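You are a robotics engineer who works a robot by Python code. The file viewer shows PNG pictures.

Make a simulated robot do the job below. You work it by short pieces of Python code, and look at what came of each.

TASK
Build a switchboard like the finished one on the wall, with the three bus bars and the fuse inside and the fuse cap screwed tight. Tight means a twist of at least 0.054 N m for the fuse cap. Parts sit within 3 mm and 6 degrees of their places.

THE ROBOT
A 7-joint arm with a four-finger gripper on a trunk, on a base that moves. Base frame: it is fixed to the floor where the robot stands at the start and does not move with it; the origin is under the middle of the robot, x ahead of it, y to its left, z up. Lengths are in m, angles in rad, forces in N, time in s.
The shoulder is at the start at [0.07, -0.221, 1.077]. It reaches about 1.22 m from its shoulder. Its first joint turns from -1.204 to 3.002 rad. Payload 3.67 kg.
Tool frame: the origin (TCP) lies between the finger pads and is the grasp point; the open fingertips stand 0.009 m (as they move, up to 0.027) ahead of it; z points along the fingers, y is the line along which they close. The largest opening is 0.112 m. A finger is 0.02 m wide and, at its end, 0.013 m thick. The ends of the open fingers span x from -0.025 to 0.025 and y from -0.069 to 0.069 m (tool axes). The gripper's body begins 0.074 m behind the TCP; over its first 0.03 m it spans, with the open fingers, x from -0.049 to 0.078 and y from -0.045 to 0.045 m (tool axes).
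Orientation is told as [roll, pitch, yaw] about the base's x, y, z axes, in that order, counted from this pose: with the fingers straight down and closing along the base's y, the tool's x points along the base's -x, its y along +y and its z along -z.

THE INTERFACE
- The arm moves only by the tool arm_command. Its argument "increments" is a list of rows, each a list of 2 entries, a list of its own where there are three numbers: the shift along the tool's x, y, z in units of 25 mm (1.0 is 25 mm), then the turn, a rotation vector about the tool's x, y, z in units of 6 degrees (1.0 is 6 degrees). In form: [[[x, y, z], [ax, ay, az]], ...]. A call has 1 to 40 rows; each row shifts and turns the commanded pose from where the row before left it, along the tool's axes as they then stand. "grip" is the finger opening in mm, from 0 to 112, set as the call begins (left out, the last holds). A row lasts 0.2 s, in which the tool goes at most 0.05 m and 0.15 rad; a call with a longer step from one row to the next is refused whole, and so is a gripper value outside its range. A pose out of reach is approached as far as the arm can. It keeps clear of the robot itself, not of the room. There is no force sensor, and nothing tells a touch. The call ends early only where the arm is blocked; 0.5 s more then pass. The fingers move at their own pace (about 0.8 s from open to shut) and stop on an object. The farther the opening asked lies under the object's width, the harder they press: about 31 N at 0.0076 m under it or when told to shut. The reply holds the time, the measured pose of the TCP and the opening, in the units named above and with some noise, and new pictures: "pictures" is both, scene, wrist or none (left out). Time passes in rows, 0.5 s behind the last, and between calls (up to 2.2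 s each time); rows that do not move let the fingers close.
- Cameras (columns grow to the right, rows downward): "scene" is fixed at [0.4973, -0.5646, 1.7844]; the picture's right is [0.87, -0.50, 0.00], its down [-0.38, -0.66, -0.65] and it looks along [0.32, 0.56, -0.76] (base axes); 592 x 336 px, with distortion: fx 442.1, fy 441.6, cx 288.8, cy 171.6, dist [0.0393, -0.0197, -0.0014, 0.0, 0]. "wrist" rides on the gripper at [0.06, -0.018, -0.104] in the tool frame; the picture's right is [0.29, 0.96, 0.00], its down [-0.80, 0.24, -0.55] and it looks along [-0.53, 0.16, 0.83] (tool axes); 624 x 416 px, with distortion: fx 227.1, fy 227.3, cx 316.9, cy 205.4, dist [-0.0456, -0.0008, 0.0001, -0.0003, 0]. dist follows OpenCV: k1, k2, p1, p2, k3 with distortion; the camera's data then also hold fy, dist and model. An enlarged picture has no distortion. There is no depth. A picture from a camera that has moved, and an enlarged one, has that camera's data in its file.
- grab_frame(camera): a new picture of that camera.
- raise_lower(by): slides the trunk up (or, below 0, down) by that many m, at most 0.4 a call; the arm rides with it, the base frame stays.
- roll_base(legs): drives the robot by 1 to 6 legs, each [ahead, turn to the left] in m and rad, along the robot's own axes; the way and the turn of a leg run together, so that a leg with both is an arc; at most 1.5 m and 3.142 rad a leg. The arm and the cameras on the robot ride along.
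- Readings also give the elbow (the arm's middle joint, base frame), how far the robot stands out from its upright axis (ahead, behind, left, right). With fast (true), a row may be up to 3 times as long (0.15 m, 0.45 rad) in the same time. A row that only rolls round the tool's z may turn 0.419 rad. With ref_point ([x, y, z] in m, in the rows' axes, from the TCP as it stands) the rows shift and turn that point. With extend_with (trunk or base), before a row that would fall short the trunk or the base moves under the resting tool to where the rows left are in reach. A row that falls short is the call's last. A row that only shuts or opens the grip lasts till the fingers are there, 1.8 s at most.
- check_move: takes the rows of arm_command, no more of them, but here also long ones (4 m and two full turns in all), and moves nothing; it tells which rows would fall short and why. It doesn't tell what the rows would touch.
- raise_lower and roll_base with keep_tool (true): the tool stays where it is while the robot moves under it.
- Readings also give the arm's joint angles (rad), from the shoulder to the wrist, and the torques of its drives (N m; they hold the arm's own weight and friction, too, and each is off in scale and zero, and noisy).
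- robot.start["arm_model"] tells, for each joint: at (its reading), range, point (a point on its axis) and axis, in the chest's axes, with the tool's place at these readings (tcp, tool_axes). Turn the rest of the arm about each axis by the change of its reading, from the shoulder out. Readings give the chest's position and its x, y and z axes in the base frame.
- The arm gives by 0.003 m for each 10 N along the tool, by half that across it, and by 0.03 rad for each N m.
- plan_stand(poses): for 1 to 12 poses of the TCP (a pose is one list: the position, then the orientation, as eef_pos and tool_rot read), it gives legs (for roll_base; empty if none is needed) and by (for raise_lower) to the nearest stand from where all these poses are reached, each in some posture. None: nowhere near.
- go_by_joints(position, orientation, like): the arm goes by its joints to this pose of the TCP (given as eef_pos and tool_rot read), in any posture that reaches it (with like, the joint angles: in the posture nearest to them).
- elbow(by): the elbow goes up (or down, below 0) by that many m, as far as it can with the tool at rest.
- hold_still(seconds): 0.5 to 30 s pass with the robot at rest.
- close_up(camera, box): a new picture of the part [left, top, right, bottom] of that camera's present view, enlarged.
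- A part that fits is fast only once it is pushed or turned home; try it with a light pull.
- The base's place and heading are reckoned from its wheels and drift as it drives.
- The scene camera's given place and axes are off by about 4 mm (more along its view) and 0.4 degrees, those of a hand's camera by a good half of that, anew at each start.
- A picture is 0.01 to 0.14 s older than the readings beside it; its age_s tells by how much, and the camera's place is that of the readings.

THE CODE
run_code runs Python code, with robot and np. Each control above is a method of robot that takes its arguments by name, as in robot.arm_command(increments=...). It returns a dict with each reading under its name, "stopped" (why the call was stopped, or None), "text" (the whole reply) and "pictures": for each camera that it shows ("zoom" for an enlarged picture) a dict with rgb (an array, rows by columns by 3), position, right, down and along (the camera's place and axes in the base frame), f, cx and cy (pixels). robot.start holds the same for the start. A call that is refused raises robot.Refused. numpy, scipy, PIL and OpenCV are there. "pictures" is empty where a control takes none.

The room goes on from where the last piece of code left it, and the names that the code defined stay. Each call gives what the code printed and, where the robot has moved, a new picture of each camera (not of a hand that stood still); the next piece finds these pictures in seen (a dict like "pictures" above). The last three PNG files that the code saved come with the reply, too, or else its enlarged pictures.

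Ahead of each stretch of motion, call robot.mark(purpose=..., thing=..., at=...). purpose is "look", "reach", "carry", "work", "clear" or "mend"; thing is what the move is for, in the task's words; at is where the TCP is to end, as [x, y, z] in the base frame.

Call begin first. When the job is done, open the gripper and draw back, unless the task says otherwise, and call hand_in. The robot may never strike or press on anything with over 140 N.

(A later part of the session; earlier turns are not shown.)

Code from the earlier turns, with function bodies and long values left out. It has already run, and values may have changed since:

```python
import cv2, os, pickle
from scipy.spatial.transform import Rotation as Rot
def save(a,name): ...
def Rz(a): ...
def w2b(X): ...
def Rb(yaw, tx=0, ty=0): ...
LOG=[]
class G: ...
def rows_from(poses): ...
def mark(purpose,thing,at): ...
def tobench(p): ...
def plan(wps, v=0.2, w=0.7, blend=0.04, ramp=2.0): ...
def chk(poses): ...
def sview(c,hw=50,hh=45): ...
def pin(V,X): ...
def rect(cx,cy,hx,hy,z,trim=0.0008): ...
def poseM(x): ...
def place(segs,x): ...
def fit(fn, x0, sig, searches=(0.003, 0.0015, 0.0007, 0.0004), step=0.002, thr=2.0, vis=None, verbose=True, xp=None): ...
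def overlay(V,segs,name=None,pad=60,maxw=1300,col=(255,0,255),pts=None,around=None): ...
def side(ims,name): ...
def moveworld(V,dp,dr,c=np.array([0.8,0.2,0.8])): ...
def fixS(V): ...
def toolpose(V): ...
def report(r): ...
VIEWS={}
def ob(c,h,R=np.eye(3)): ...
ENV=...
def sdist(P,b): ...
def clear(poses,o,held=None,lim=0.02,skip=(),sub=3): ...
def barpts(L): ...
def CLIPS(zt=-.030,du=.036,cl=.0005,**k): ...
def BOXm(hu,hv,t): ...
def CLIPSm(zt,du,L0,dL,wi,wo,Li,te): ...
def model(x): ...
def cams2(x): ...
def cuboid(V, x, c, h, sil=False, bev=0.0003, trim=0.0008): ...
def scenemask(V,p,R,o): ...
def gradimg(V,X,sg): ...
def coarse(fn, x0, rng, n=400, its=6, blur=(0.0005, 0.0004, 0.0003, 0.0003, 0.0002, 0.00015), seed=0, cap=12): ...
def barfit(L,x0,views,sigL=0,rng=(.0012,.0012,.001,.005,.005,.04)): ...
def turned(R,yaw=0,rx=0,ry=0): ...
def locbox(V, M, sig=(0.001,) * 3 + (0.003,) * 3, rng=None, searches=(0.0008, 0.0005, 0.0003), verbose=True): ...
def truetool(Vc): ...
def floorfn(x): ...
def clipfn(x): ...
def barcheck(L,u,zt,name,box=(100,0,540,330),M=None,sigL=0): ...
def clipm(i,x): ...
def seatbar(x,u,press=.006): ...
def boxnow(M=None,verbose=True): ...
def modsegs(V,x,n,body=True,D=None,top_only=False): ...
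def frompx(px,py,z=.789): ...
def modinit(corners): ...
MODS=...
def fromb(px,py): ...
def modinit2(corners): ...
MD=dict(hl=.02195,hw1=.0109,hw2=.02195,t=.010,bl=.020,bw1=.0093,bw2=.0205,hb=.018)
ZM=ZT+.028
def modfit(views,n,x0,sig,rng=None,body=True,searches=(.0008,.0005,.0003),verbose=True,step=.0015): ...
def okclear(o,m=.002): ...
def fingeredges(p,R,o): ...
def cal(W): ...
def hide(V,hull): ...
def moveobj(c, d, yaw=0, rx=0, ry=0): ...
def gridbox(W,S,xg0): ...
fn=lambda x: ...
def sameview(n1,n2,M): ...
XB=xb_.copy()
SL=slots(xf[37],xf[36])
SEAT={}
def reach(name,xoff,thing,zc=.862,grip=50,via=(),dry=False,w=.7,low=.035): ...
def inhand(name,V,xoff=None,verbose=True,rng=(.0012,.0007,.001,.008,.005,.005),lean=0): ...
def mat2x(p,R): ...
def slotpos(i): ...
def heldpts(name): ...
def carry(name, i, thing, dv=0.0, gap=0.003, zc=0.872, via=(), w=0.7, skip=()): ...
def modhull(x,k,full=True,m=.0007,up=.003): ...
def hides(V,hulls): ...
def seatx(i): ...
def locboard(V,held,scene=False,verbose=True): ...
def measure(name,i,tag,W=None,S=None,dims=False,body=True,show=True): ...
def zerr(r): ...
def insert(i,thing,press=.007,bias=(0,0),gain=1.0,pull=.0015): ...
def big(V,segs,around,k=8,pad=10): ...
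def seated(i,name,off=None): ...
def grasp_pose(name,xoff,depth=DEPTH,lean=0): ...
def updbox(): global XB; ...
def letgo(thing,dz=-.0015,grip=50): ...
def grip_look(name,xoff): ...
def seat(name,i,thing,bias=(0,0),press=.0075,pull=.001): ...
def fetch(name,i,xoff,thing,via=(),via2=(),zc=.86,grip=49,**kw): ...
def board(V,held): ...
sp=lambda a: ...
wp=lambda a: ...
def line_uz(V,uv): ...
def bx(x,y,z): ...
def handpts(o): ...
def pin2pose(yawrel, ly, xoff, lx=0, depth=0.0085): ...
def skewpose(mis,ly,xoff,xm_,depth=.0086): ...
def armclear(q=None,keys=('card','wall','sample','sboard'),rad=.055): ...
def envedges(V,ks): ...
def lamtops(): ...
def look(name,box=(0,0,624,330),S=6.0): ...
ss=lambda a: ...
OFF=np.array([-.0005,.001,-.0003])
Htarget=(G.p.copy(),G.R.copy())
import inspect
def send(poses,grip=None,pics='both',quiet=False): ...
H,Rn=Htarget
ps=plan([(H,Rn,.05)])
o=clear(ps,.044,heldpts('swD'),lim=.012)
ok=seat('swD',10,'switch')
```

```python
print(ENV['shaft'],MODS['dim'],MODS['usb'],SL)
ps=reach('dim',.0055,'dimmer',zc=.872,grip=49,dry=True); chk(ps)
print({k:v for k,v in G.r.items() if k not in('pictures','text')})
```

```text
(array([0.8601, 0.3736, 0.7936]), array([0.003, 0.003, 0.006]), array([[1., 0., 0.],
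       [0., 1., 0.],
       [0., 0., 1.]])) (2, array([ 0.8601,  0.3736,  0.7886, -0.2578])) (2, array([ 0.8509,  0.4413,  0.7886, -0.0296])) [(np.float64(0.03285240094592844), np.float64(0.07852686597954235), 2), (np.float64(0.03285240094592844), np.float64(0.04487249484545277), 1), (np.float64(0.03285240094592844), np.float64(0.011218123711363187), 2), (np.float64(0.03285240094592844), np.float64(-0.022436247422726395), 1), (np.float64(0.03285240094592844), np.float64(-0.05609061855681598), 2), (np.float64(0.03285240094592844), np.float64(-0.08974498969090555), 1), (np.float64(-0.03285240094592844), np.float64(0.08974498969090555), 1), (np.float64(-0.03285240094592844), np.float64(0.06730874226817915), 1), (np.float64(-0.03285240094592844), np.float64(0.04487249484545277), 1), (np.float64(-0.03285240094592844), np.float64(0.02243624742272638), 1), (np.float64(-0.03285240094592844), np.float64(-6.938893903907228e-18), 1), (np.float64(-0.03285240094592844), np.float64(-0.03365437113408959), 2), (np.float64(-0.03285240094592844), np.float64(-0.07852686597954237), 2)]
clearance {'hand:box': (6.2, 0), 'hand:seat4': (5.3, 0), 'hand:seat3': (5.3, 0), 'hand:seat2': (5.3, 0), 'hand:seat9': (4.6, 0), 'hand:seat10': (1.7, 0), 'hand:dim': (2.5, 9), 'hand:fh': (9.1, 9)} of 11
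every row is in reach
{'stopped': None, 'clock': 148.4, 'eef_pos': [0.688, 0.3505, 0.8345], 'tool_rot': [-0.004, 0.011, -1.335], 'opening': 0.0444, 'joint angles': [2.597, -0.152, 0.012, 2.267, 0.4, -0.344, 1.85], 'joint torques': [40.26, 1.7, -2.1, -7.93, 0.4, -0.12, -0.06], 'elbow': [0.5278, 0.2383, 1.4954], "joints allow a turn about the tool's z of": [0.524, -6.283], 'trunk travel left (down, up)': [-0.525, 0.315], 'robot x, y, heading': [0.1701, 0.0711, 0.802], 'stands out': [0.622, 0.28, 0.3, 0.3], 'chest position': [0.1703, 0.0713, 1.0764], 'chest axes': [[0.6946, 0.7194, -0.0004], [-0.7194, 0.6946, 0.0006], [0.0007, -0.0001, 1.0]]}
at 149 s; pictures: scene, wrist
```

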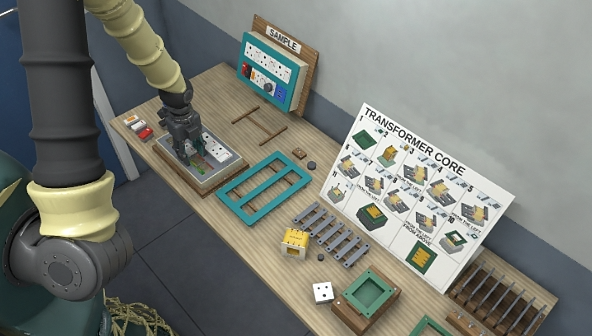

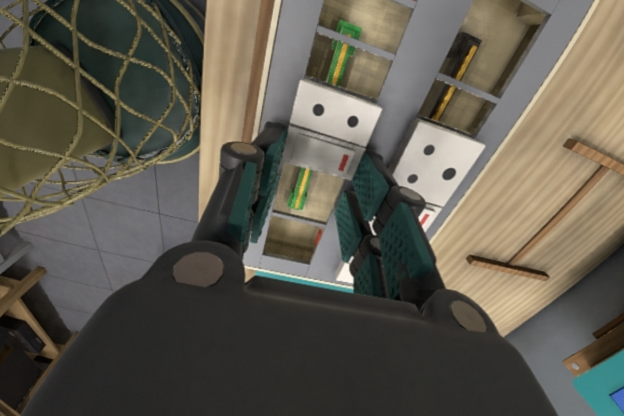

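```python
def inreach(ps):
    t=robot.check_move(increments=rows_from(ps)[:40])['text']
    assert 'every row is in reach' in t,t
def carry(name,i,thing,dv=0.0,gap=.003,zc=.872,via=(),w=.7,skip=()):
    ENV.pop(name,None); Rn=Rz(XB[3])@G.hR.T; H=slotpos(i)+[0,dv,.018+gap]-Rn@G.hp-OFF
    wps=[(np.r_[G.p[:2],zc],G.R,.15)]+list(via)+[(np.r_[H[:2],zc+.006],Rn),(H+[0,0,.012],Rn,.1),(H,Rn,.05)]
    ps=plan(wps,blend=[.035]+[.06]*len(via)+[.012,0],w=w); o=clear(ps,.044,heldpts(name),lim=.01,skip=skip)
    okclear({k:v for k,v in o.items() if v[1]>0},.001); inreach(ps)
    mark('carry',thing,H); send(ps)
letgo('switch',dz=-.0012,grip=49)
reach('dim',.0055,'dimmer',zc=.872,grip=49); im=grip_look('dim',.0055); updbox(); ENV.pop('shaft')
carry('dim',11,'dimmer',dv=-.0003,zc=.876); x=measure('dim',11,'dim_h'); side([cv2.imread('a.png')[...,::-1],im],'b.png'); os.remove('a.png')
```

```text
clearance {'hand:box': (5.0, 0), 'hand:seat4': (5.3, 0), 'hand:seat3': (5.3, 0), 'hand:seat2': (5.3, 0), 'hand:seat9': (4.6, 0), 'hand:seat10': (1.7, 0), 'hand:dim': (2.5, 9), 'hand:fh': (9.1, 9)} of 11
t 151.9 stop None p [857.7 369.5 810.2] err [-1.   1.2  0.8] rot err [0.11 0.21 0.08] open 49.1
  q [ 2.36 -0.26  0.05  1.74  0.26 -0.61  2.4 ] tau [ 48.95   7.02  -3.07 -11.3    0.24   0.1   -0.03] chest z 1.0786
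t 152.9 stop None p [857.6 369.2 810. ] err [-1.1  0.9  0.6] rot err [0.25 0.05 0.2 ] open 44.3
  q [ 2.36 -0.25  0.06  1.74  0.25 -0.6   2.41] tau [ 48.69   6.96  -3.48 -10.59   0.1    0.06  -0.04] chest z 1.0773
  by cam: err [-1.    1.5   2.15] rot [0.37 0.16 0.19]
in hand [ 5.31 -0.07 21.97] [-0.04 -0.36  0.03]
scene cam shift [ 0.44 -0.17  0.  ] [0.   0.   0.09] n [530, 160] med [0.13, 0.38]
box now [783.06 193.47 804.37  -8.12]
clearance {'held:table': (2.5, 0), 'held:seat10': (3.2, 11), 'held:box': (3.3, 11)} of 12
t 155.8 stop None p [750.1 154.9 858.5] err [-0.5  1.5  0.9] rot err [ 0.3  -0.19  0.01] open 44.3
  q [ 2.65 -0.04  0.03  2.3   0.09 -0.35  2.11] tau [34.97  0.33 -1.23 -7.21  0.16  0.14 -0.07] chest z 1.0774
  by cam: err [-0.06  2.05  0.35] rot [0.24 0.01 0.04]
hand cam shift [-0.2  -0.27  0.13] [-0.13 -0.16 -0.  ] n [312, 137] med [0.46, 1.11]
scene cam shift [0.03 0.04 0.  ] [0. 0. 0.] n [301, 72] med [0.11, 0.41]
  n [275, 206] med px [0.33, 0.43]
tool-cmd [-1.    1.14  0.5 ] [ 0.11 -0.14  0.04] in hand [ 5.39 -0.1  21.94]
top-slot [-0.48 -0.04 21.84] foot [-0.37 -0.17  3.84] yaw,rx,ry [ 0.05 -0.27 -0.22]
at 156 s; pictures: scene, wrist, b.png
```

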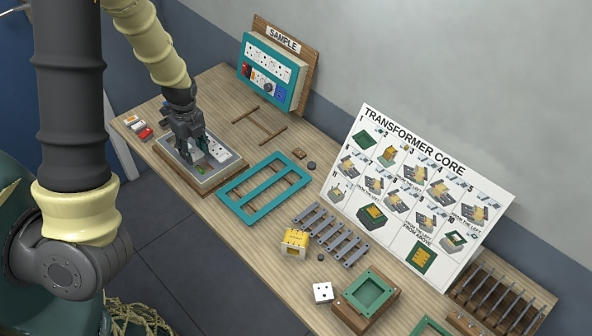

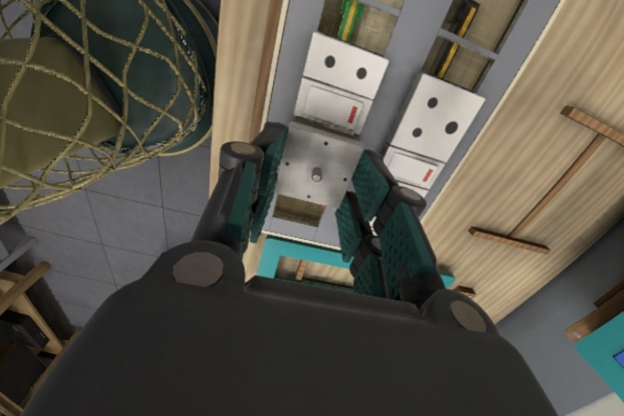

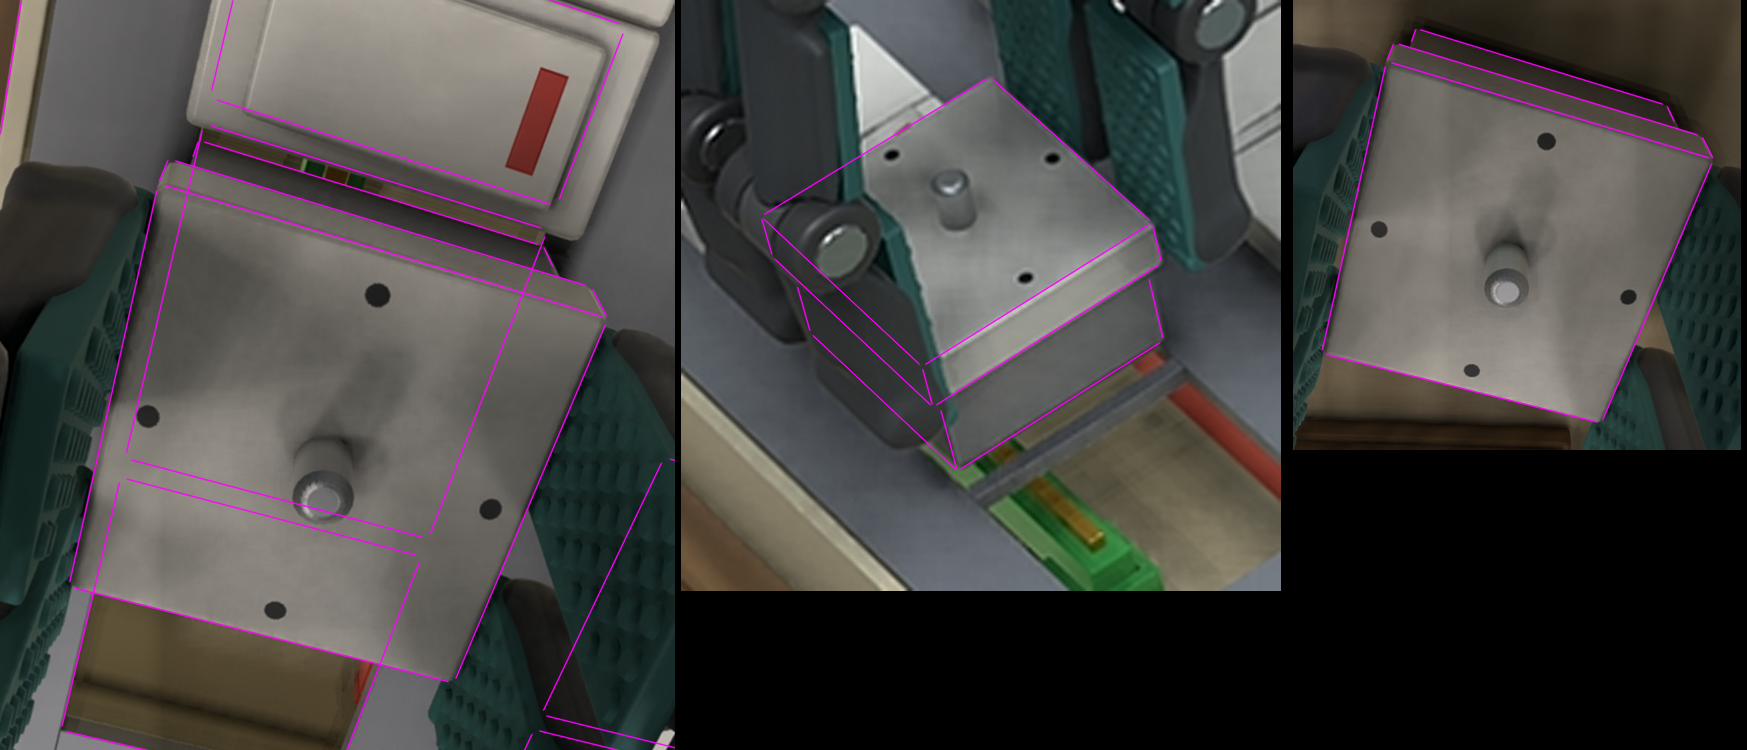

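```python
ok=seat('dim',11,'dimmer'); print(ok)
```

```text
entry: lag 0.4 mm [36.6  1.1 -1.3 -7.9 -0.   0.1 -0.2]
press: lag 7.1 mm [24.8  0.1 -0.1 -4.   0.2  0.6 -0.2]
pull: lag -1.3 mm [39.3  0.4 -0.8 -7.9  0.2  0.1 -0.1]
hand cam shift [-1.25 -0.13  0.78] [-0.22 -0.02  0.04] n [285, 114] med [0.36, 0.75]
scene cam shift [-0.04  0.02  0.  ] [ 0.    0.   -0.01] n [273, 62] med [0.09, 0.46]
  n [162, 82] med px [0.44, 0.13]
tool-cmd [-1.12  1.11 -0.55] [ 0.12 -0.21  0.09] in hand [ 5.02  0.41 22.95]
top-slot [ 0.3  -0.25 -1.05] foot [  0.35  -0.81 -19.05] yaw,rx,ry [ 0.03 -1.14 -0.11]
height over seat by the hand: 0.35 mm
True
at 159 s; pictures: scene, wrist, a.png
```

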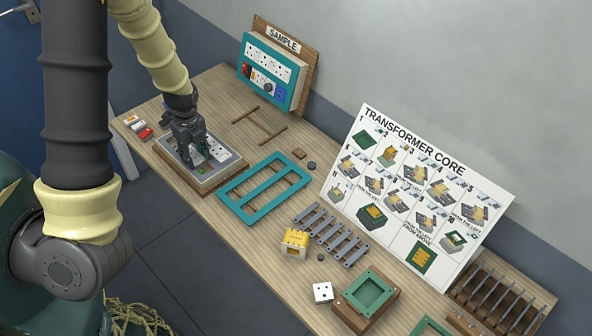

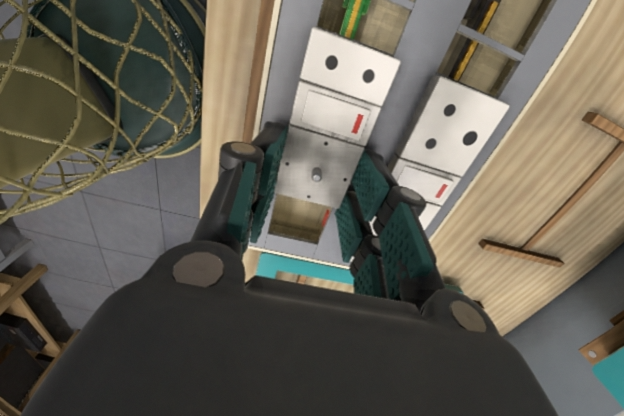

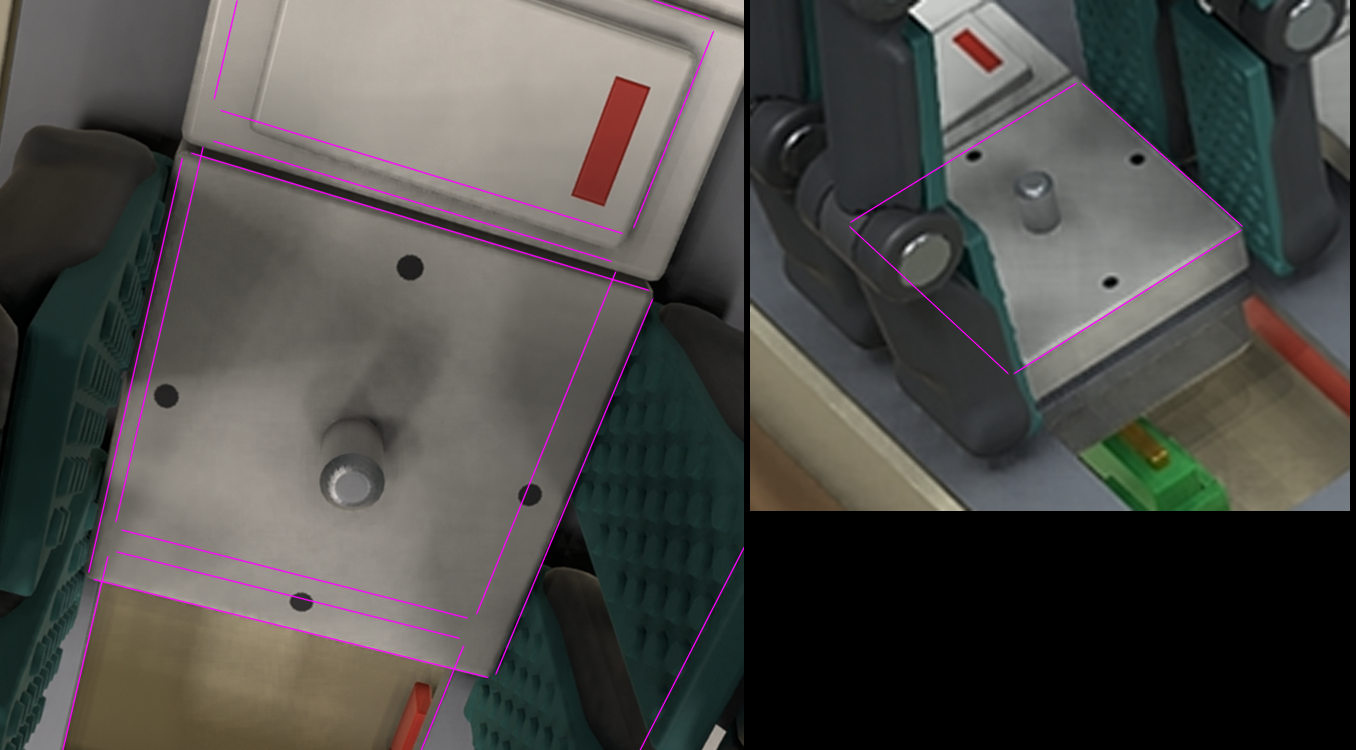

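```python
VIEWS['dim_in']=G.Wc
letgo('dimmer',dz=-.0012,grip=49)
ENV['shaft']=ob(slotpos(11)+[0,0,.005],(.003,.003,.006))
inreach(reach('usb',.0055,'USB socket',zc=.876,grip=49,dry=True))
reach('usb',.0055,'USB socket',zc=.876,grip=49); im=grip_look('usb',.0055); updbox()
carry('usb',12,'USB socket',dv=-.0003,zc=.886); x=measure('usb',12,'usb_h'); side([cv2.imread('a.png')[...,::-1],im],'b.png'); os.remove('a.png')
```

```text
clearance {'hand:box': (6.0, 0), 'hand:seat4': (5.6, 0), 'hand:seat3': (5.6, 0), 'hand:seat2': (7.2, 0), 'hand:seat10': (4.3, 0), 'hand:seat11': (1.5, 0), 'hand:usb': (2.5, 12)} of 14
clearance {'hand:box': (6.0, 0), 'hand:seat4': (5.6, 0), 'hand:seat3': (5.6, 0), 'hand:seat2': (7.2, 0), 'hand:seat10': (4.3, 0), 'hand:seat11': (1.5, 0), 'hand:usb': (2.5, 12)} of 14
t 162.5 stop None p [851.2 438.4 813.8] err [0.5 2.6 4.4] rot err [ 0.22 -0.46  0.08] open 49.2
  q [ 2.31 -0.26  0.14  1.62  0.11 -0.66  2.37] tau [42.89  6.32 -0.26 -8.4   0.45 -0.22 -0.09] chest z 1.0787
STOPPED clock: 163.4
eef_pos: [0.7197, 0.6268, 0.8131]
tool_rot: [0.01, -0.002, -1.359]
opening: 0.0
joint angles: [2.318, -0.272, 0.14, 1.621, 0.112, -0.663, 2.37]
joint torques: [50.64, 9.41, -2.18, -12.31, 0.11, 0.02, -0.02]
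elbow: [0.5428, 0.3515, 1.3896]
joints allow a turn about the tool's z of: [0.175, -6.283]
trunk travel left (down, up): [-0.526, 0.314]
robot x, y, heading: [0.17, 0.0709, 0.802]
stands out: [0.844, 0.28, 0.3, 0.304]
chest position: [0.1706, 0.0722, 1.0783]
chest axes: [[0.6943, 0.7197, -0.0004], [-0.7197, 0.6943, 0.0001], [0.0003, 0.0003, 1.0]]
stopped in row 1: the arm was blocked; the commanded pose is now the measured one
t 163.4 stop stopped in row 1: the arm was blocked; the commanded pose is now the measured one p [847.7 438.5 813.1] err [-3.   2.7  3.7] rot err [-0.13 -0.57  0.13] open 0.0
  q [ 2.32 -0.27  0.14  1.62  0.11 -0.66  2.37] tau [ 50.64   9.41  -2.18 -12.31   0.11   0.02  -0.02] chest z 1.0783
  by cam: err [-3.22  2.89  3.3 ] rot [-0.13 -0.38  0.12]
Traceback (most recent call last):
  File "code101", line 5, in <module>
    reach('usb',.0055,'USB socket',zc=.876,grip=49); im=grip_look('usb',.0055); updbox()
    ~~~~~^^^^^^^^^^^^^^^^^^^^^^^^^^^^^^^^^^^^^^^^^^
  File "code59", line 18, in reach
    r=send([(G.p,G.R)],grip=0); assert .041<r['opening']<.0455
  File "code95", line 11, in send
    assert not bad,'move ended early'
           ^^^^^^^
AssertionError: move ended early
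at 163 s; pictures: scene, wrist
```

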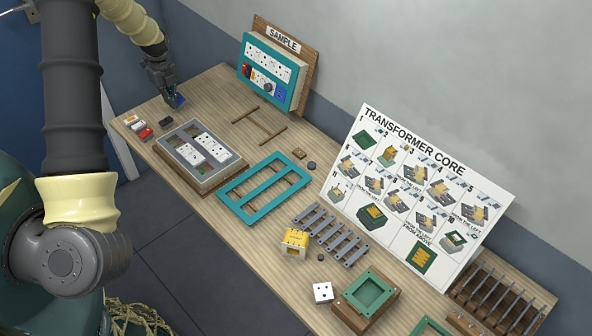

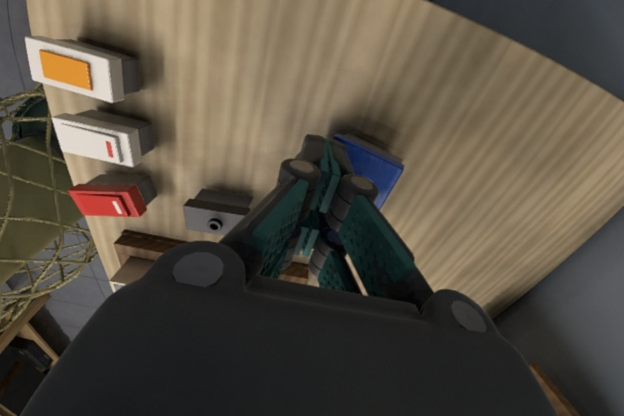

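```python
r=G.r; G.p=w2b(r['eef_pos']); 
W=look('usb_miss',(230,80,450,290)); p,R=truetool(W); print(p,G.p,np.degrees(Rot.from_matrix(R@G.R.T).as_rotvec()))
S=fixS(sview(np.array([.86,.44,.785]),25,22))
print(MD)
x0=np.r_[MODS['usb'][1],0,0]
sg=place(cuboid if False else rect(0,0,.022,.022,0),x0)
side([overlay(W,sg,around=sg,pad=330,maxw=900),overlay(S,sg,around=sg,pad=130,maxw=900)],'a.png')
```

```text
[0.8467 0.4379 0.8125] [0.8477 0.4385 0.8131] [-0.0684 -0.3158  0.1045]
{'hl': 0.02212, 'hw1': 0.0109, 'hw2': 0.0221, 't': 0.0098, 'bl': 0.0202, 'bw1': 0.0092, 'bw2': 0.0204, 'hb': 0.0182}
at 164 s; pictures: a.png
```

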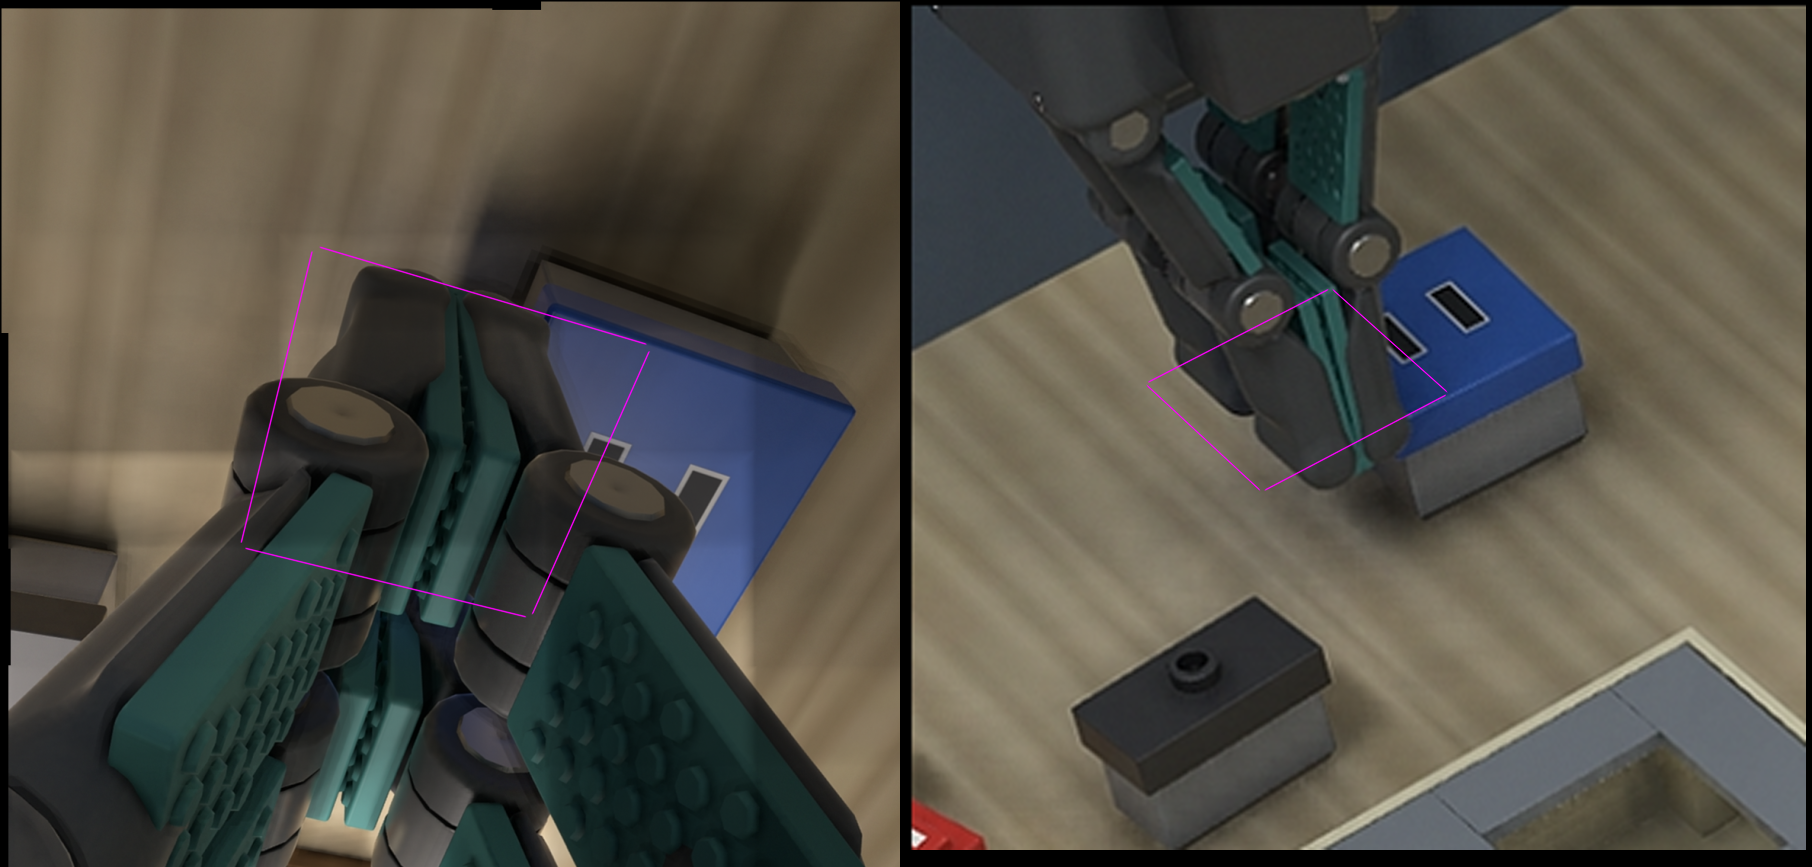

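```python
print(list(VIEWS.keys()))
V=VIEWS['dim_g']; x0=np.r_[MODS['usb'][1],0,0]
sg=place(np.array(modsegs(V,x0,2)),x0)
ims=[overlay(V,sg,around=sg,pad=150,maxw=700)]
for nm in VIEWS:
    V=VIEWS[nm]
    try:
        uv,d=pin(V,x0[None,:3]); H_,W_=V['rgb'].shape[:2]
        if d[0]>0 and 0<uv[0,0]<W_ and 0<uv[0,1]<H_ : print(nm,np.round(uv),np.round(d,3),V['rgb'].shape)
    except Exception as e: print(nm,e)
side(ims,'a.png')
for l in LOG[-3:]: print(l[0],l[2]['eef_pos'],l[2]['opening'],l[2]['joint torques'])
```

```text
['blk_grip', 'blk_hover', 'blk_h2', 'blk_in', 'blk_in2', 'blk_pull', 'grn_h', 'grn_in', 'grn_pull', 'red_h', 'red_in', 'red_pull', 'grid_h', 'grid_g', 'grid_hb', 'grid_hb2', 'grid_in', 'grid_pull', 'swA_g', 'swA_h', 'swA_in', 'swA_press', 'swA_pull', 'swA_re', 'swA_press2', 'swA_pull2', 'sockA_g', 'sockA_h', 'sockA_in', 'swB_g', 'swB_h', 'swB_in', 'sockB_g', 'sockB_h', 'sockB_in', 'pin2_h0', 'pin2_g', 'pin2_h', 'pin2_in', 'swD_h0', 'swD_g', 'swD_h', 'swD_in', 'dim_g', 'dim_h', 'dim_in', 'usb_miss']
grid_hb [[3626. 1932.]] [0.258] (2504, 4788, 3)
grid_hb2 [[3620. 1939.]] [0.258] (2504, 4788, 3)
grid_in [[3633. 1978.]] [0.253] (2504, 4788, 3)
grid_pull [[3633. 1977.]] [0.253] (2504, 4788, 3)
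swA_g [[1283. 1413.]] [0.179] (1633, 1921, 3)
swB_g [[1280.  916.]] [0.149] (1428, 1575, 3)
sockB_g [[ 185. 1078.]] [0.162] (1428, 1575, 3)
pin2_h [[ 505. 1359.]] [0.235] (2117, 3478, 3)
usb_miss [[576. 583.]] [0.14] (1299, 1369, 3)
[0.751  0.1536 0.8356] [0.6915, 0.3279, 0.8364] 0.0488 [36.99, 0.85, -0.71, -6.86, 0.05, 0.02, -0.03]
[0.8507 0.4358 0.8094] [0.7232, 0.6275, 0.8138] 0.0492 [42.89, 6.32, -0.26, -8.4, 0.45, -0.22, -0.09]
[0.8507 0.4358 0.8094] [0.7197, 0.6268, 0.8131] 0.0 [50.64, 9.41, -2.18, -12.31, 0.11, 0.02, -0.02]
at 164 s; pictures: a.png
```

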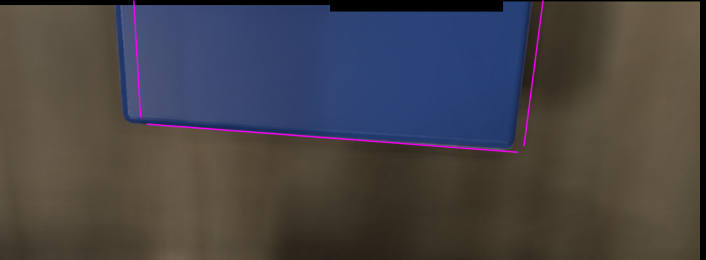

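```python
Wf=look('usb_miss2',(0,0,450,300)); p,R=truetool(Wf)
S=scenemask(fixS(sview(np.array([.80,.43,.785]),52,32)),p,R,0.0)
print(Wf.get('mask') is None)
x0=np.array([.878,.437,ZM,-.08,0,0])
x,o=modfit([Wf,S],2,x0,[.003,.003,.0005,.05,.003,.003],rng=(.003,.003,.0003,.06,0,0)); print('usb',np.round(x*1000,1)); xu=x
ims=[overlay(*o[0],maxw=600,pad=60),overlay(*o[1],maxw=600,pad=40)]
NEWM={}
for nm in('ind','swC','red','fh'):
    k,xm=MODS[nm]; xx=np.r_[xm,0,0]
    x,o=modfit([Wf,S],k,xx,[.002,.002,.0005,.03,.003,.003],rng=(.002,.002,.0003,.02,0,0)); print(nm,np.round(x*1000,1),np.round((x-xx)*1000,1)); NEWM[nm]=x
    xs,_=modfit([S],k,xx,[.002,.002,0,.03,0,0],rng=(.002,.002,0,.02,0,0),verbose=False); print('   scene only',np.round((xs-xx)*1000,1))
    xs,_=modfit([Wf],k,xx,[.002,.002,0,.03,0,0],rng=(.002,.002,0,.02,0,0),verbose=False); print('   wrist only',np.round((xs-xx)*1000,1))
    if nm in('ind','fh'): ims.append(overlay(*o[0],maxw=400,pad=30))
side(ims,'a.png')
```

```text
False
  n [101, 86] med px [0.19, 0.31]
usb [880.  440.8 788.2 -73.2   1.1  -0. ]
  n [183, 170] med px [0.33, 0.97]
ind [710.  466.3 787.7 -68.9  -0.2  -0.4] [ -0.3   1.7  -0.9 -15.5  -0.2  -0.4]
   scene only [  0.1   0.3   0.  -11.1   0.    0. ]
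   wrist only [  0.1   1.9   0.  -14.8   0.    0. ]
  n [192, 180] med px [1.09, 0.94]
swC [714.5 427.5 787.7  -0.9  -3.2   1. ] [-0.3  1.5 -0.9 -1.9 -3.2  1. ]
   scene only [ 0.  -0.1  0.  -0.   0.   0. ]
   wrist only [0.4 2.  0.  4.5 0.  0. ]
  n [177, 164] med px [0.75, 0.7]
red [710.4 381.4 787.7 214.4   1.1  -3.4] [-0.5  1.7 -0.9 -7.1  1.1 -3.4]
   scene only [-0.  -0.1  0.   2.1  0.   0. ]
   wrist only [-0.2  2.3  0.  14.3  0.   0. ]
  n [69, 167] med px [0.5, 0.63]
fh [788.  384.7 787.5  53.6   2.9   1. ] [-0.9  1.7 -1.1  2.5  2.9  1. ]
   scene only [-0.  -0.   0.  -1.9  0.   0. ]
   wrist only [-0.3  2.6  0.   3.9  0.   0. ]
at 164 s; pictures: none, as the robot has not moved
```

```python
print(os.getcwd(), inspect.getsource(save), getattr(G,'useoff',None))
G.p=p-OFF; G.R=R.copy()
MODS['usb']=(2,np.r_[xu[:2]-OFF[:2],ZM,xu[3]]); ENV['usb']=ob(np.r_[xu[:2],ZM-.014],(.0222,.0222,.014),Rz(xu[3]))
T,Rg=grasp_pose('usb',.0055); print(T)
mark('mend','USB socket',T)
send(plan([(G.p+[-.002,0,.018],G.R,.1)]),pics='none')
ps=plan([(T+[0,0,.026],Rg,.1),(T,Rg,.05)],blend=[.006,0]); o=clear(ps[2:],.060,lim=.01,sub=0)
send(ps,grip=60,pics='wrist')
```

```text
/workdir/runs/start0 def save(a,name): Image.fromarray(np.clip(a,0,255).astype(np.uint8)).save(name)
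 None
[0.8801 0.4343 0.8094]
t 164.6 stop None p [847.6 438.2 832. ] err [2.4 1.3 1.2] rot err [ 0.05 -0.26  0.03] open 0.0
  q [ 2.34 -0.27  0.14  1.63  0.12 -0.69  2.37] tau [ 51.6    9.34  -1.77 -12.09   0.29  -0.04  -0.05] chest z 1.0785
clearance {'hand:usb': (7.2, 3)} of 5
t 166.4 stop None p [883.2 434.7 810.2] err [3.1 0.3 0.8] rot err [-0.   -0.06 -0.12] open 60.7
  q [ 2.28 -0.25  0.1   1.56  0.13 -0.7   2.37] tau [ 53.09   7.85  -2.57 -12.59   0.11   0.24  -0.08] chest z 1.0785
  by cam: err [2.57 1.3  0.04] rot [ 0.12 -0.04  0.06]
at 166 s; pictures: scene, wrist
```

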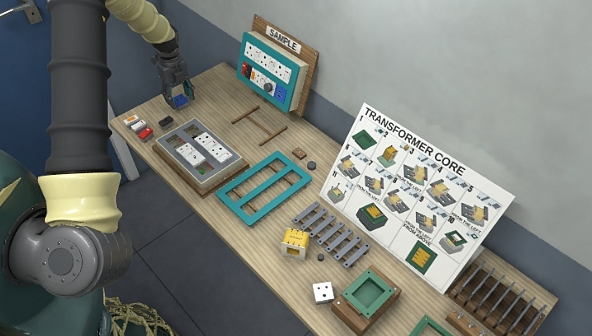

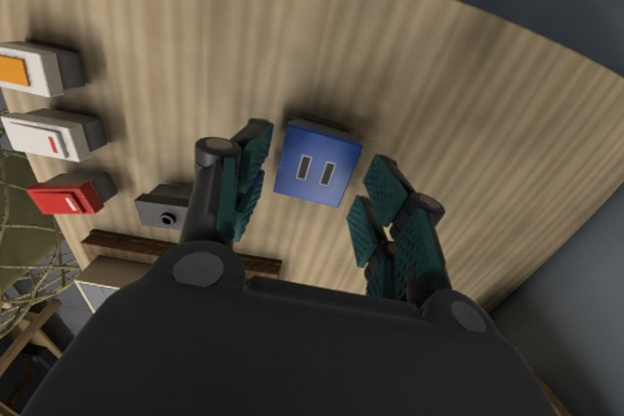

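```python
W=look('usb_pre',(200,60,450,290)); p,R=truetool(W)
x,o=modfit([dict(W,mask=None)],2,xu,[.002,.002,.0006,.03,.003,.003],rng=(.002,.002,.0004,.02,0,0)); pm,Rm=poseM(x)
print('tool-cmd',(p-G.p)*1000,'module in hand',R.T@(pm-p)*1000,np.degrees(Rot.from_matrix(Rb(-90)@R.T@Rm).as_rotvec()))
G.p=G.p+[.0035,-.0002,0]
h=R.T@(pm-p); want=np.array([.0055,0,.0212]); d=R@(h-want); print('shift',d*1000)
save(overlay(*o[0],maxw=700,pad=200),'c.png')
```

```text
n [183] med px [0.37]
tool-cmd [1.7713 0.7015 0.0407] module in hand [ 5.5291 -0.7952 22.4916] [-0.0714 -0.0213  0.3248]
shift [-0.7901  0.089  -1.292 ]
at 166 s; pictures: c.png
```

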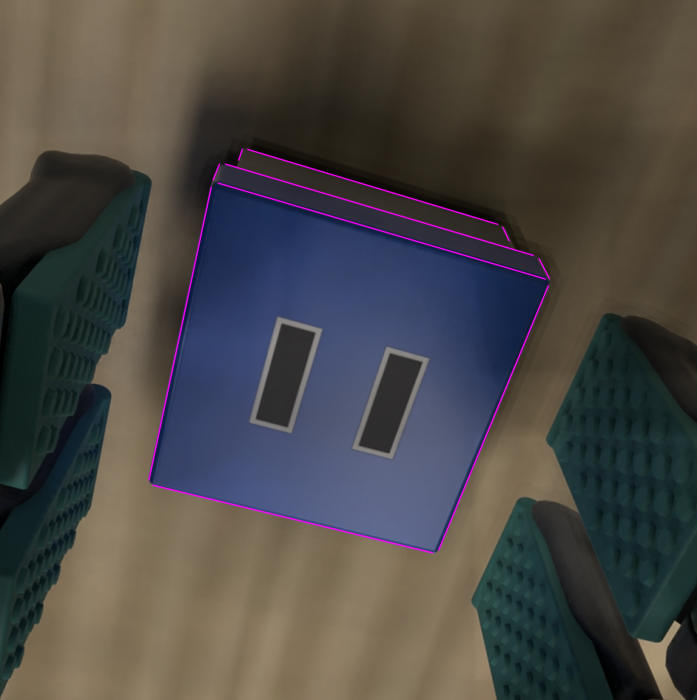

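```python
z=robot.close_up(camera='scene',box=[225,20,325,120]); save(z['pictures']['zoom']['rgb'],'s.png')
mark('mend','USB socket',G.p)
r=send([(G.p+[-.0007,0,-.0008],G.R)]*2,grip=0); assert .041<r['opening']<.0455
im=grip_look('usb',.0055); save(im,'c.png')
```

```text
t 167.3 stop None p [881.1 435.7 810.8] err [-1.8  1.6  2.2] rot err [ 0.    0.   -0.12] open 44.9
  q [ 2.28 -0.25  0.1   1.56  0.13 -0.7   2.37] tau [ 52.31   7.85  -2.5  -11.99   0.22   0.13  -0.11] chest z 1.0785
  by cam: err [-2.52  1.11  2.11] rot [0.03 0.09 0.03]
in hand [ 5.06  0.53 22.3 ] [-0.44  0.28 -0.49]
at 167 s; pictures: scene, wrist, s.png, c.png
```

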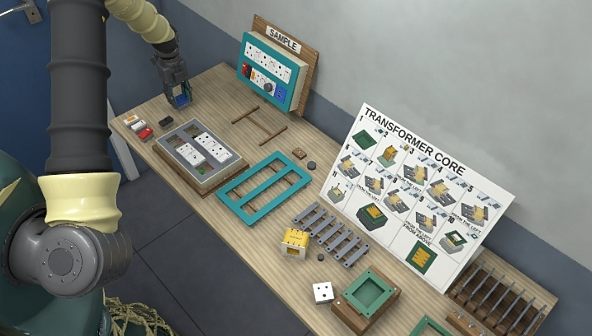

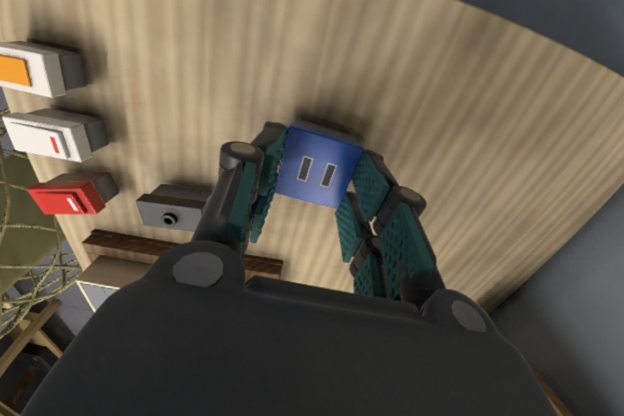

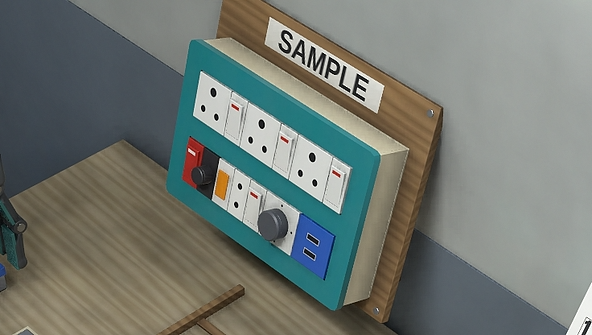

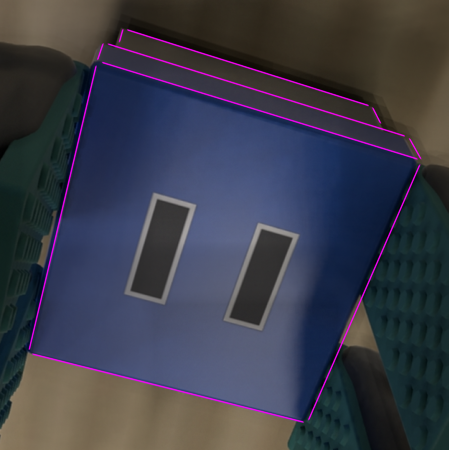

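```python
G.p=G.p+[-.0006,0,.0004]
updbox()
carry('usb',12,'USB socket',dv=-.0006,zc=.888,gap=.004); x=measure('usb',12,'usb_h')
```

```text
scene cam shift [-0.12 -0.03  0.  ] [ 0.    0.   -0.01] n [476, 188] med [0.11, 0.39]
box now [783.18 193.49 804.37  -7.94]
clearance {'held:table': (1.6, 0), 'held:seat11': (3.9, 14), 'held:box': (4.3, 15)} of 16
t 170.9 stop None p [748.5 108.5 859.7] err [-1.1  0.1  0.8] rot err [ 0.13 -0.23 -0.11] open 44.9
  q [ 2.68  0.02 -0.02  2.36 -0.02 -0.3   2.12] tau [33.64 -2.49  0.25 -7.38  0.29  0.16 -0.07] chest z 1.0788
  by cam: err [-0.28  0.24  0.57] rot [ 0.19 -0.17  0.04]
hand cam shift [ 0.    1.14 -1.72] [-0.04 -0.07  0.07] n [54, 179] med [3.08, 0.51]
scene cam shift [-0.   -0.02  0.  ] [ 0.  0. -0.] n [254, 59] med [0.15, 0.33]
  n [271, 192] med px [0.36, 0.53]
tool-cmd [-1.04  0.76 -1.14] [ 0.15 -0.24  0.11] in hand [ 5.09 -0.09 22.06]
top-slot [-1.07 -0.77 21.41] foot [-0.78 -0.73  3.41] yaw,rx,ry [ 0.06  0.07 -0.61]
at 171 s; pictures: scene, wrist, a.png
```

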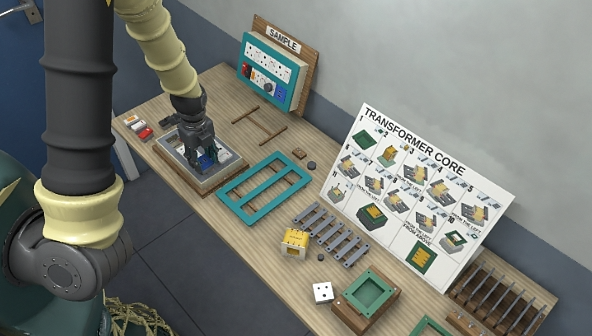

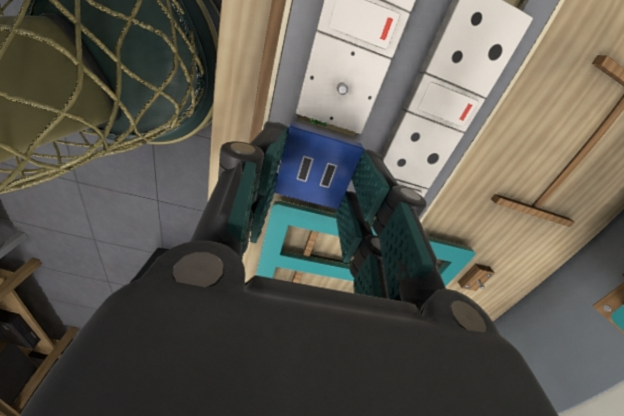

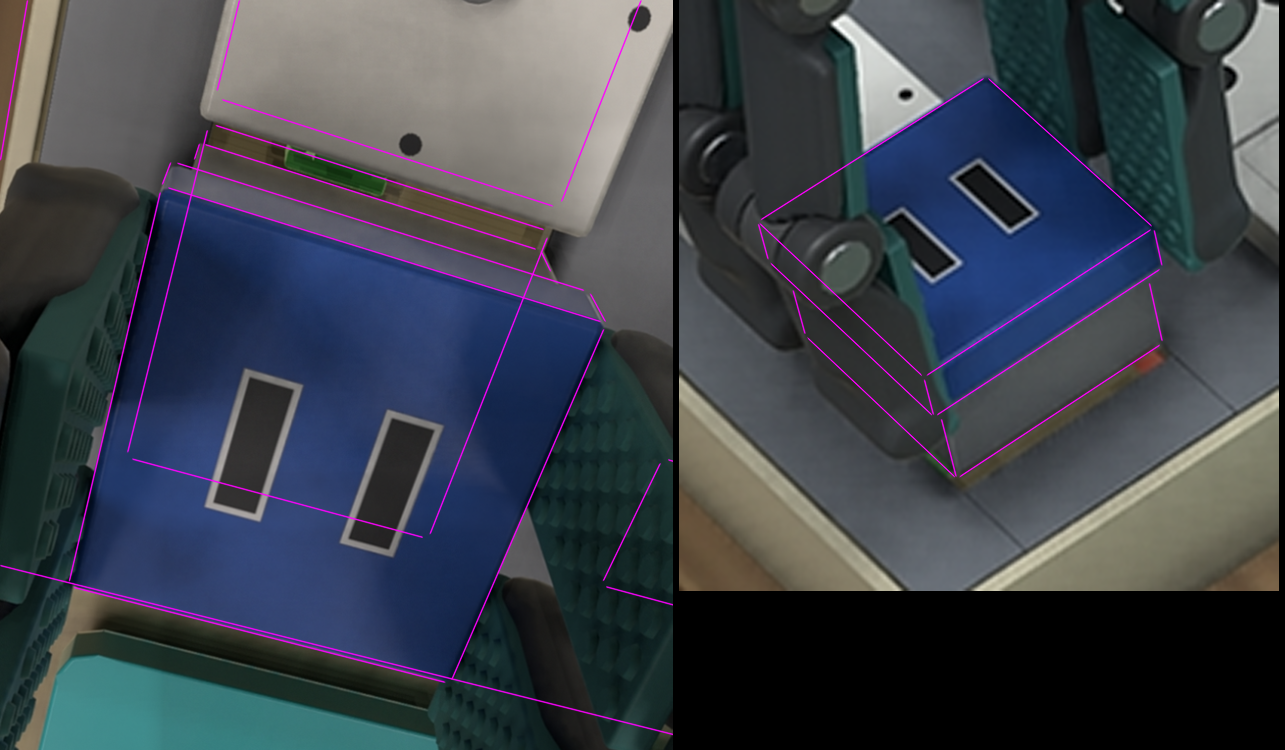

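```python
print({k:(v[0],None if v[1] is None else np.round((v[1]-np.r_[SL[k][:2],0,0])*1000,2)) for k,v in SEAT.items()})
Wc=G.Wc
for j in(11,10,3,2):
    xs=np.r_[seatx(j)]; xs=xs if len(xs)==6 else np.r_[xs,0,0]
    s0=np.array(modsegs(Wc,xs,SL[j][2],False,top_only=True)); fn=lambda x:[(dict(Wc),place(s0,x))]
    x=fit(fn,xs,[.001,.001,0,0,0,0],searches=(.001,.0005,.0003),step=.001); print(j,np.round((x-xs)*1000,2))
```

```text
{5: ('swA', array([ 0.3 , -0.24,  9.6 ,  0.  ])), 4: ('sockA', array([-0.1 ,  0.18,  9.6 ,  0.05])), 3: ('swB', array([-0.11,  0.  ,  9.6 ,  1.48])), 2: ('sockB', array([-0.13,  0.13,  9.6 ,  3.17])), 9: ('pin2', array([-0.05,  0.22,  9.6 , -6.63])), 10: ('swD', array([0.38, 0.1 , 9.6 , 2.04])), 11: ('dim', array([ 0.3 , -0.25,  9.6 ,  0.6 ]))}
  n [168] med px [0.37]
11 [-0.02  0.68  0.    0.    0.    0.  ]
  n [93] med px [0.41]
10 [-0.14  0.09  0.    0.    0.    0.  ]
  n [124] med px [0.28]
3 [0.06 0.41 0.   0.   0.   0.  ]
  n [128] med px [0.32]
2 [0.03 0.11 0.   0.   0.   0.  ]
at 171 s; pictures: none, as the robot has not moved
```

```python
ok=seat('usb',12,'USB socket',bias=(0,.0001)); print(ok)
```

```text
entry: lag 0.7 mm [34.7 -2.  -0.1 -7.1  0.2  0.2 -0.2]
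press: lag 7.0 mm [26.4 -3.  -0.6 -4.1  0.2  0.2 -0. ]
pull: lag 0.7 mm [36.1 -2.4 -0.6 -6.9  0.2  0.4 -0. ]
hand cam shift [ 1.94  0.86 -2.5 ] [ 0.01  0.07 -0.07] n [28, 130] med [0.23, 0.7]
scene cam shift [ 0.42 -0.03  0.  ] [0. 0. 0.] n [214, 39] med [0.24, 0.62]
  n [154, 77] med px [0.33, 0.26]
tool-cmd [-0.28  0.05 -3.12] [-0.13  0.02  0.06] in hand [ 6.   -0.07 20.99]
top-slot [0.37 0.16 0.06] foot [  0.46  -0.15 -17.94] yaw,rx,ry [ 0.16 -0.62 -0.18]
height over seat by the hand: -0.61 mm
True
at 174 s; pictures: scene, wrist, a.png
```

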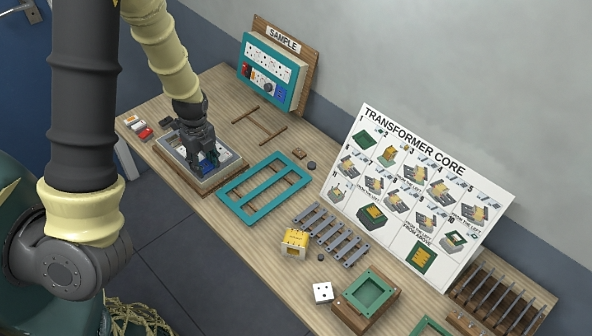

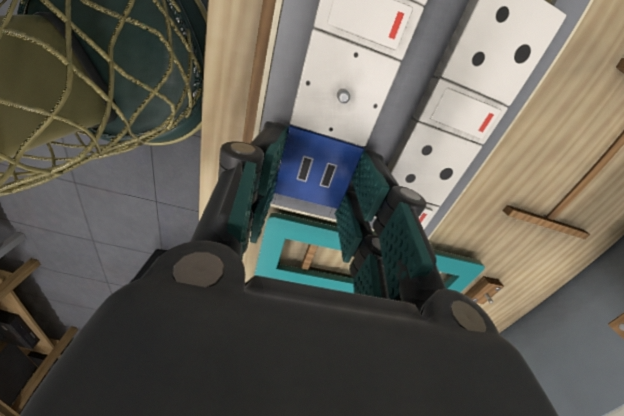

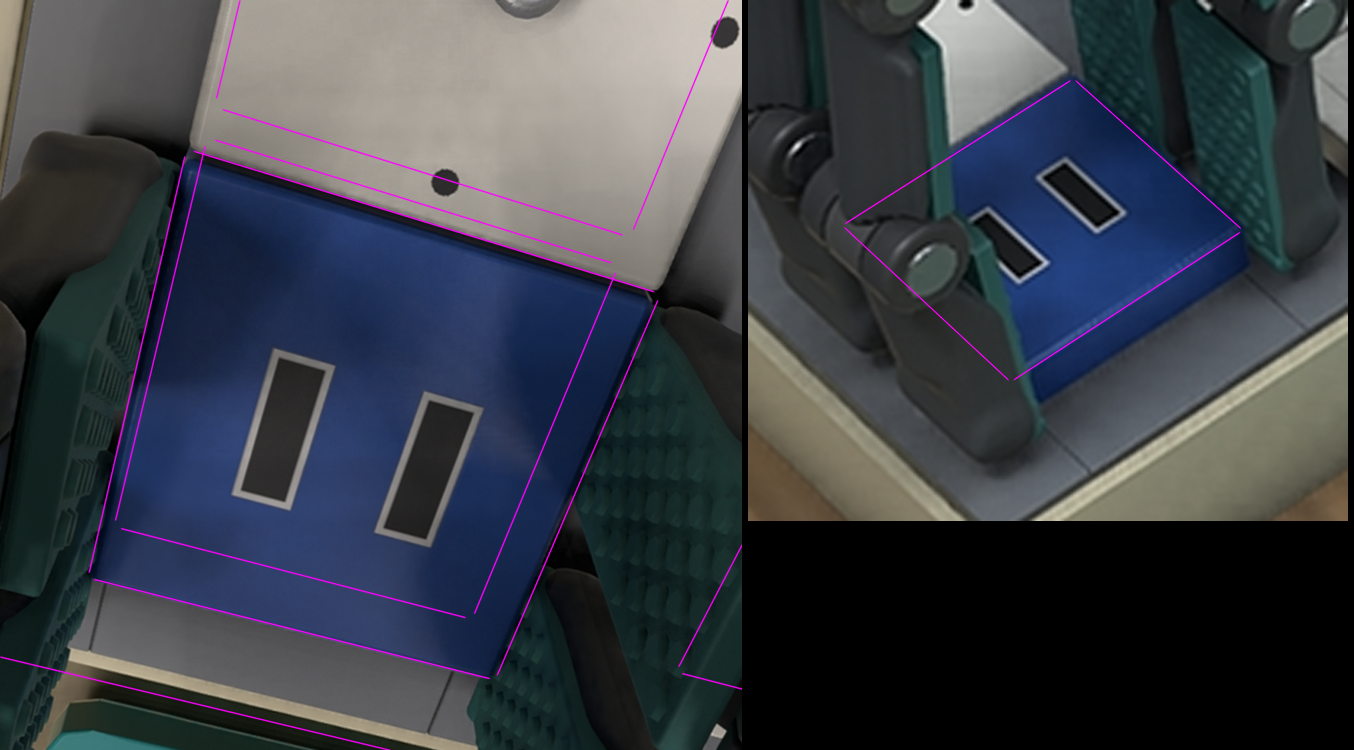

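```python
for l in LOG[-5:]: print(np.round(l[0]*1000,1),np.round((w2b(l[2]['eef_pos'])-l[0])*1000,1),l[2]['joint torques'],l[2]['opening'])
def meanpose(n=8):
    P=[];T=[]
    for _ in range(n):
        r=robot.grab_frame(camera='wrist'); P.append(toolpose(tobench(r['pictures']['wrist']))[0]); 
        if 'joint torques' in r: T.append(r['joint torques'])
    return np.mean(P,0),np.std(P,0),(np.mean(T,0) if T else None)
m,s,t=meanpose(); print('mean err',(m-G.p)*1000,s*1000,t)
W=look('usb_in2',(230,0,560,260)); p,R=truetool(W); print('raw',(p-G.p)*1000)
sg=[]
for j in(11,10,2,3,4):
    xs=seatx(j); sg+=list(place(np.array(modsegs(W,xs,SL[j][2],False,top_only=True)),xs))
sg=np.array(sg); cc_=W['position']+W['along']*.1
f=lambda x:[(moveworld(W,x[:3],x[3:6],cc_),sg)]
x=fit(f,np.zeros(6),[.002]*3+[.002]*3,searches=(.001,.0006,.0003),step=.0015); print(x*1000); Wc=f(x)[0][0]
p,R=truetool(Wc); print('tool-cmd',(p-G.p)*1000,'by hand',(p+R@[.00509,0,.02206]-slotpos(12))[2]*1000+.4)
S=scenemask(fixS(sview(slotpos(12)*.7+XB[:3]*.3,45,38)),p,R,G.r['opening']); Sc,_=locboard(S,[],True)
xs=np.r_[seatx(12),0,0]
Vs=[dict(Wc,mask=None),Sc]; E=[np.array(modsegs(V,xs,2,False,top_only=True)) for V in Vs]
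x=fit(lambda x:[(V,place(e,x)) for V,e in zip(Vs,E)],xs,[.0005,.0005,.001,.005,.005,.005],searches=(.0008,.0005,.0003),step=.001); print('usb top',poseM(XB)[1].T@(x[:3]-slotpos(12))*1000+[0,0,.4],np.degrees(x[3:]))
side([overlay(Wc,np.r_[sg,place(E[0],x)],maxw=900),overlay(Sc,np.r_[place(E[1],x),sg],maxw=900,pad=30,around=place(E[1],x))],'d.png')
```

```text
[882.9 434.1 808.6] [-1.8  1.6  2.2] [52.31, 7.85, -2.5, -11.99, 0.22, 0.13, -0.11] 0.0449
[749.6 108.4 858.9] [-1.1  0.1  0.8] [33.64, -2.49, 0.25, -7.38, 0.29, 0.16, -0.07] 0.0449
[750.3 109.2 851.5] [-0.8  2.1 -0.4] [34.68, -2.05, -0.06, -7.14, 0.21, 0.2, -0.16] 0.0449
[750.3 109.2 830. ] [-1.2  1.7  5.6] [26.44, -3.01, -0.56, -4.11, 0.18, 0.15, -0.02] 0.0449
[750.3 109.2 838.5] [-0.8  0.8 -0.2] [36.12, -2.36, -0.63, -6.91, 0.23, 0.38, -0.01] 0.0449
mean err [-1.3924 -0.2113 -0.6234] [0. 0. 0.] None
raw [-2.1924 -0.8113 -0.6234]
  n [335] med px [0.89]
[ 1.1123  0.781  -1.9433  3.033  -2.0243  1.0501]
tool-cmd [-1.0315  0.0305 -2.5896] by hand -0.06488059692983972
scene cam shift [ 0.45 -0.24  0.  ] [0.   0.   0.02] n [230, 58] med [0.43, 0.67]
  n [153, 33] med px [0.36, 0.97]
usb top [0.3437 0.1233 0.7994] [-0.2369 -0.5127  0.0763]
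at 174 s; pictures: d.png
```

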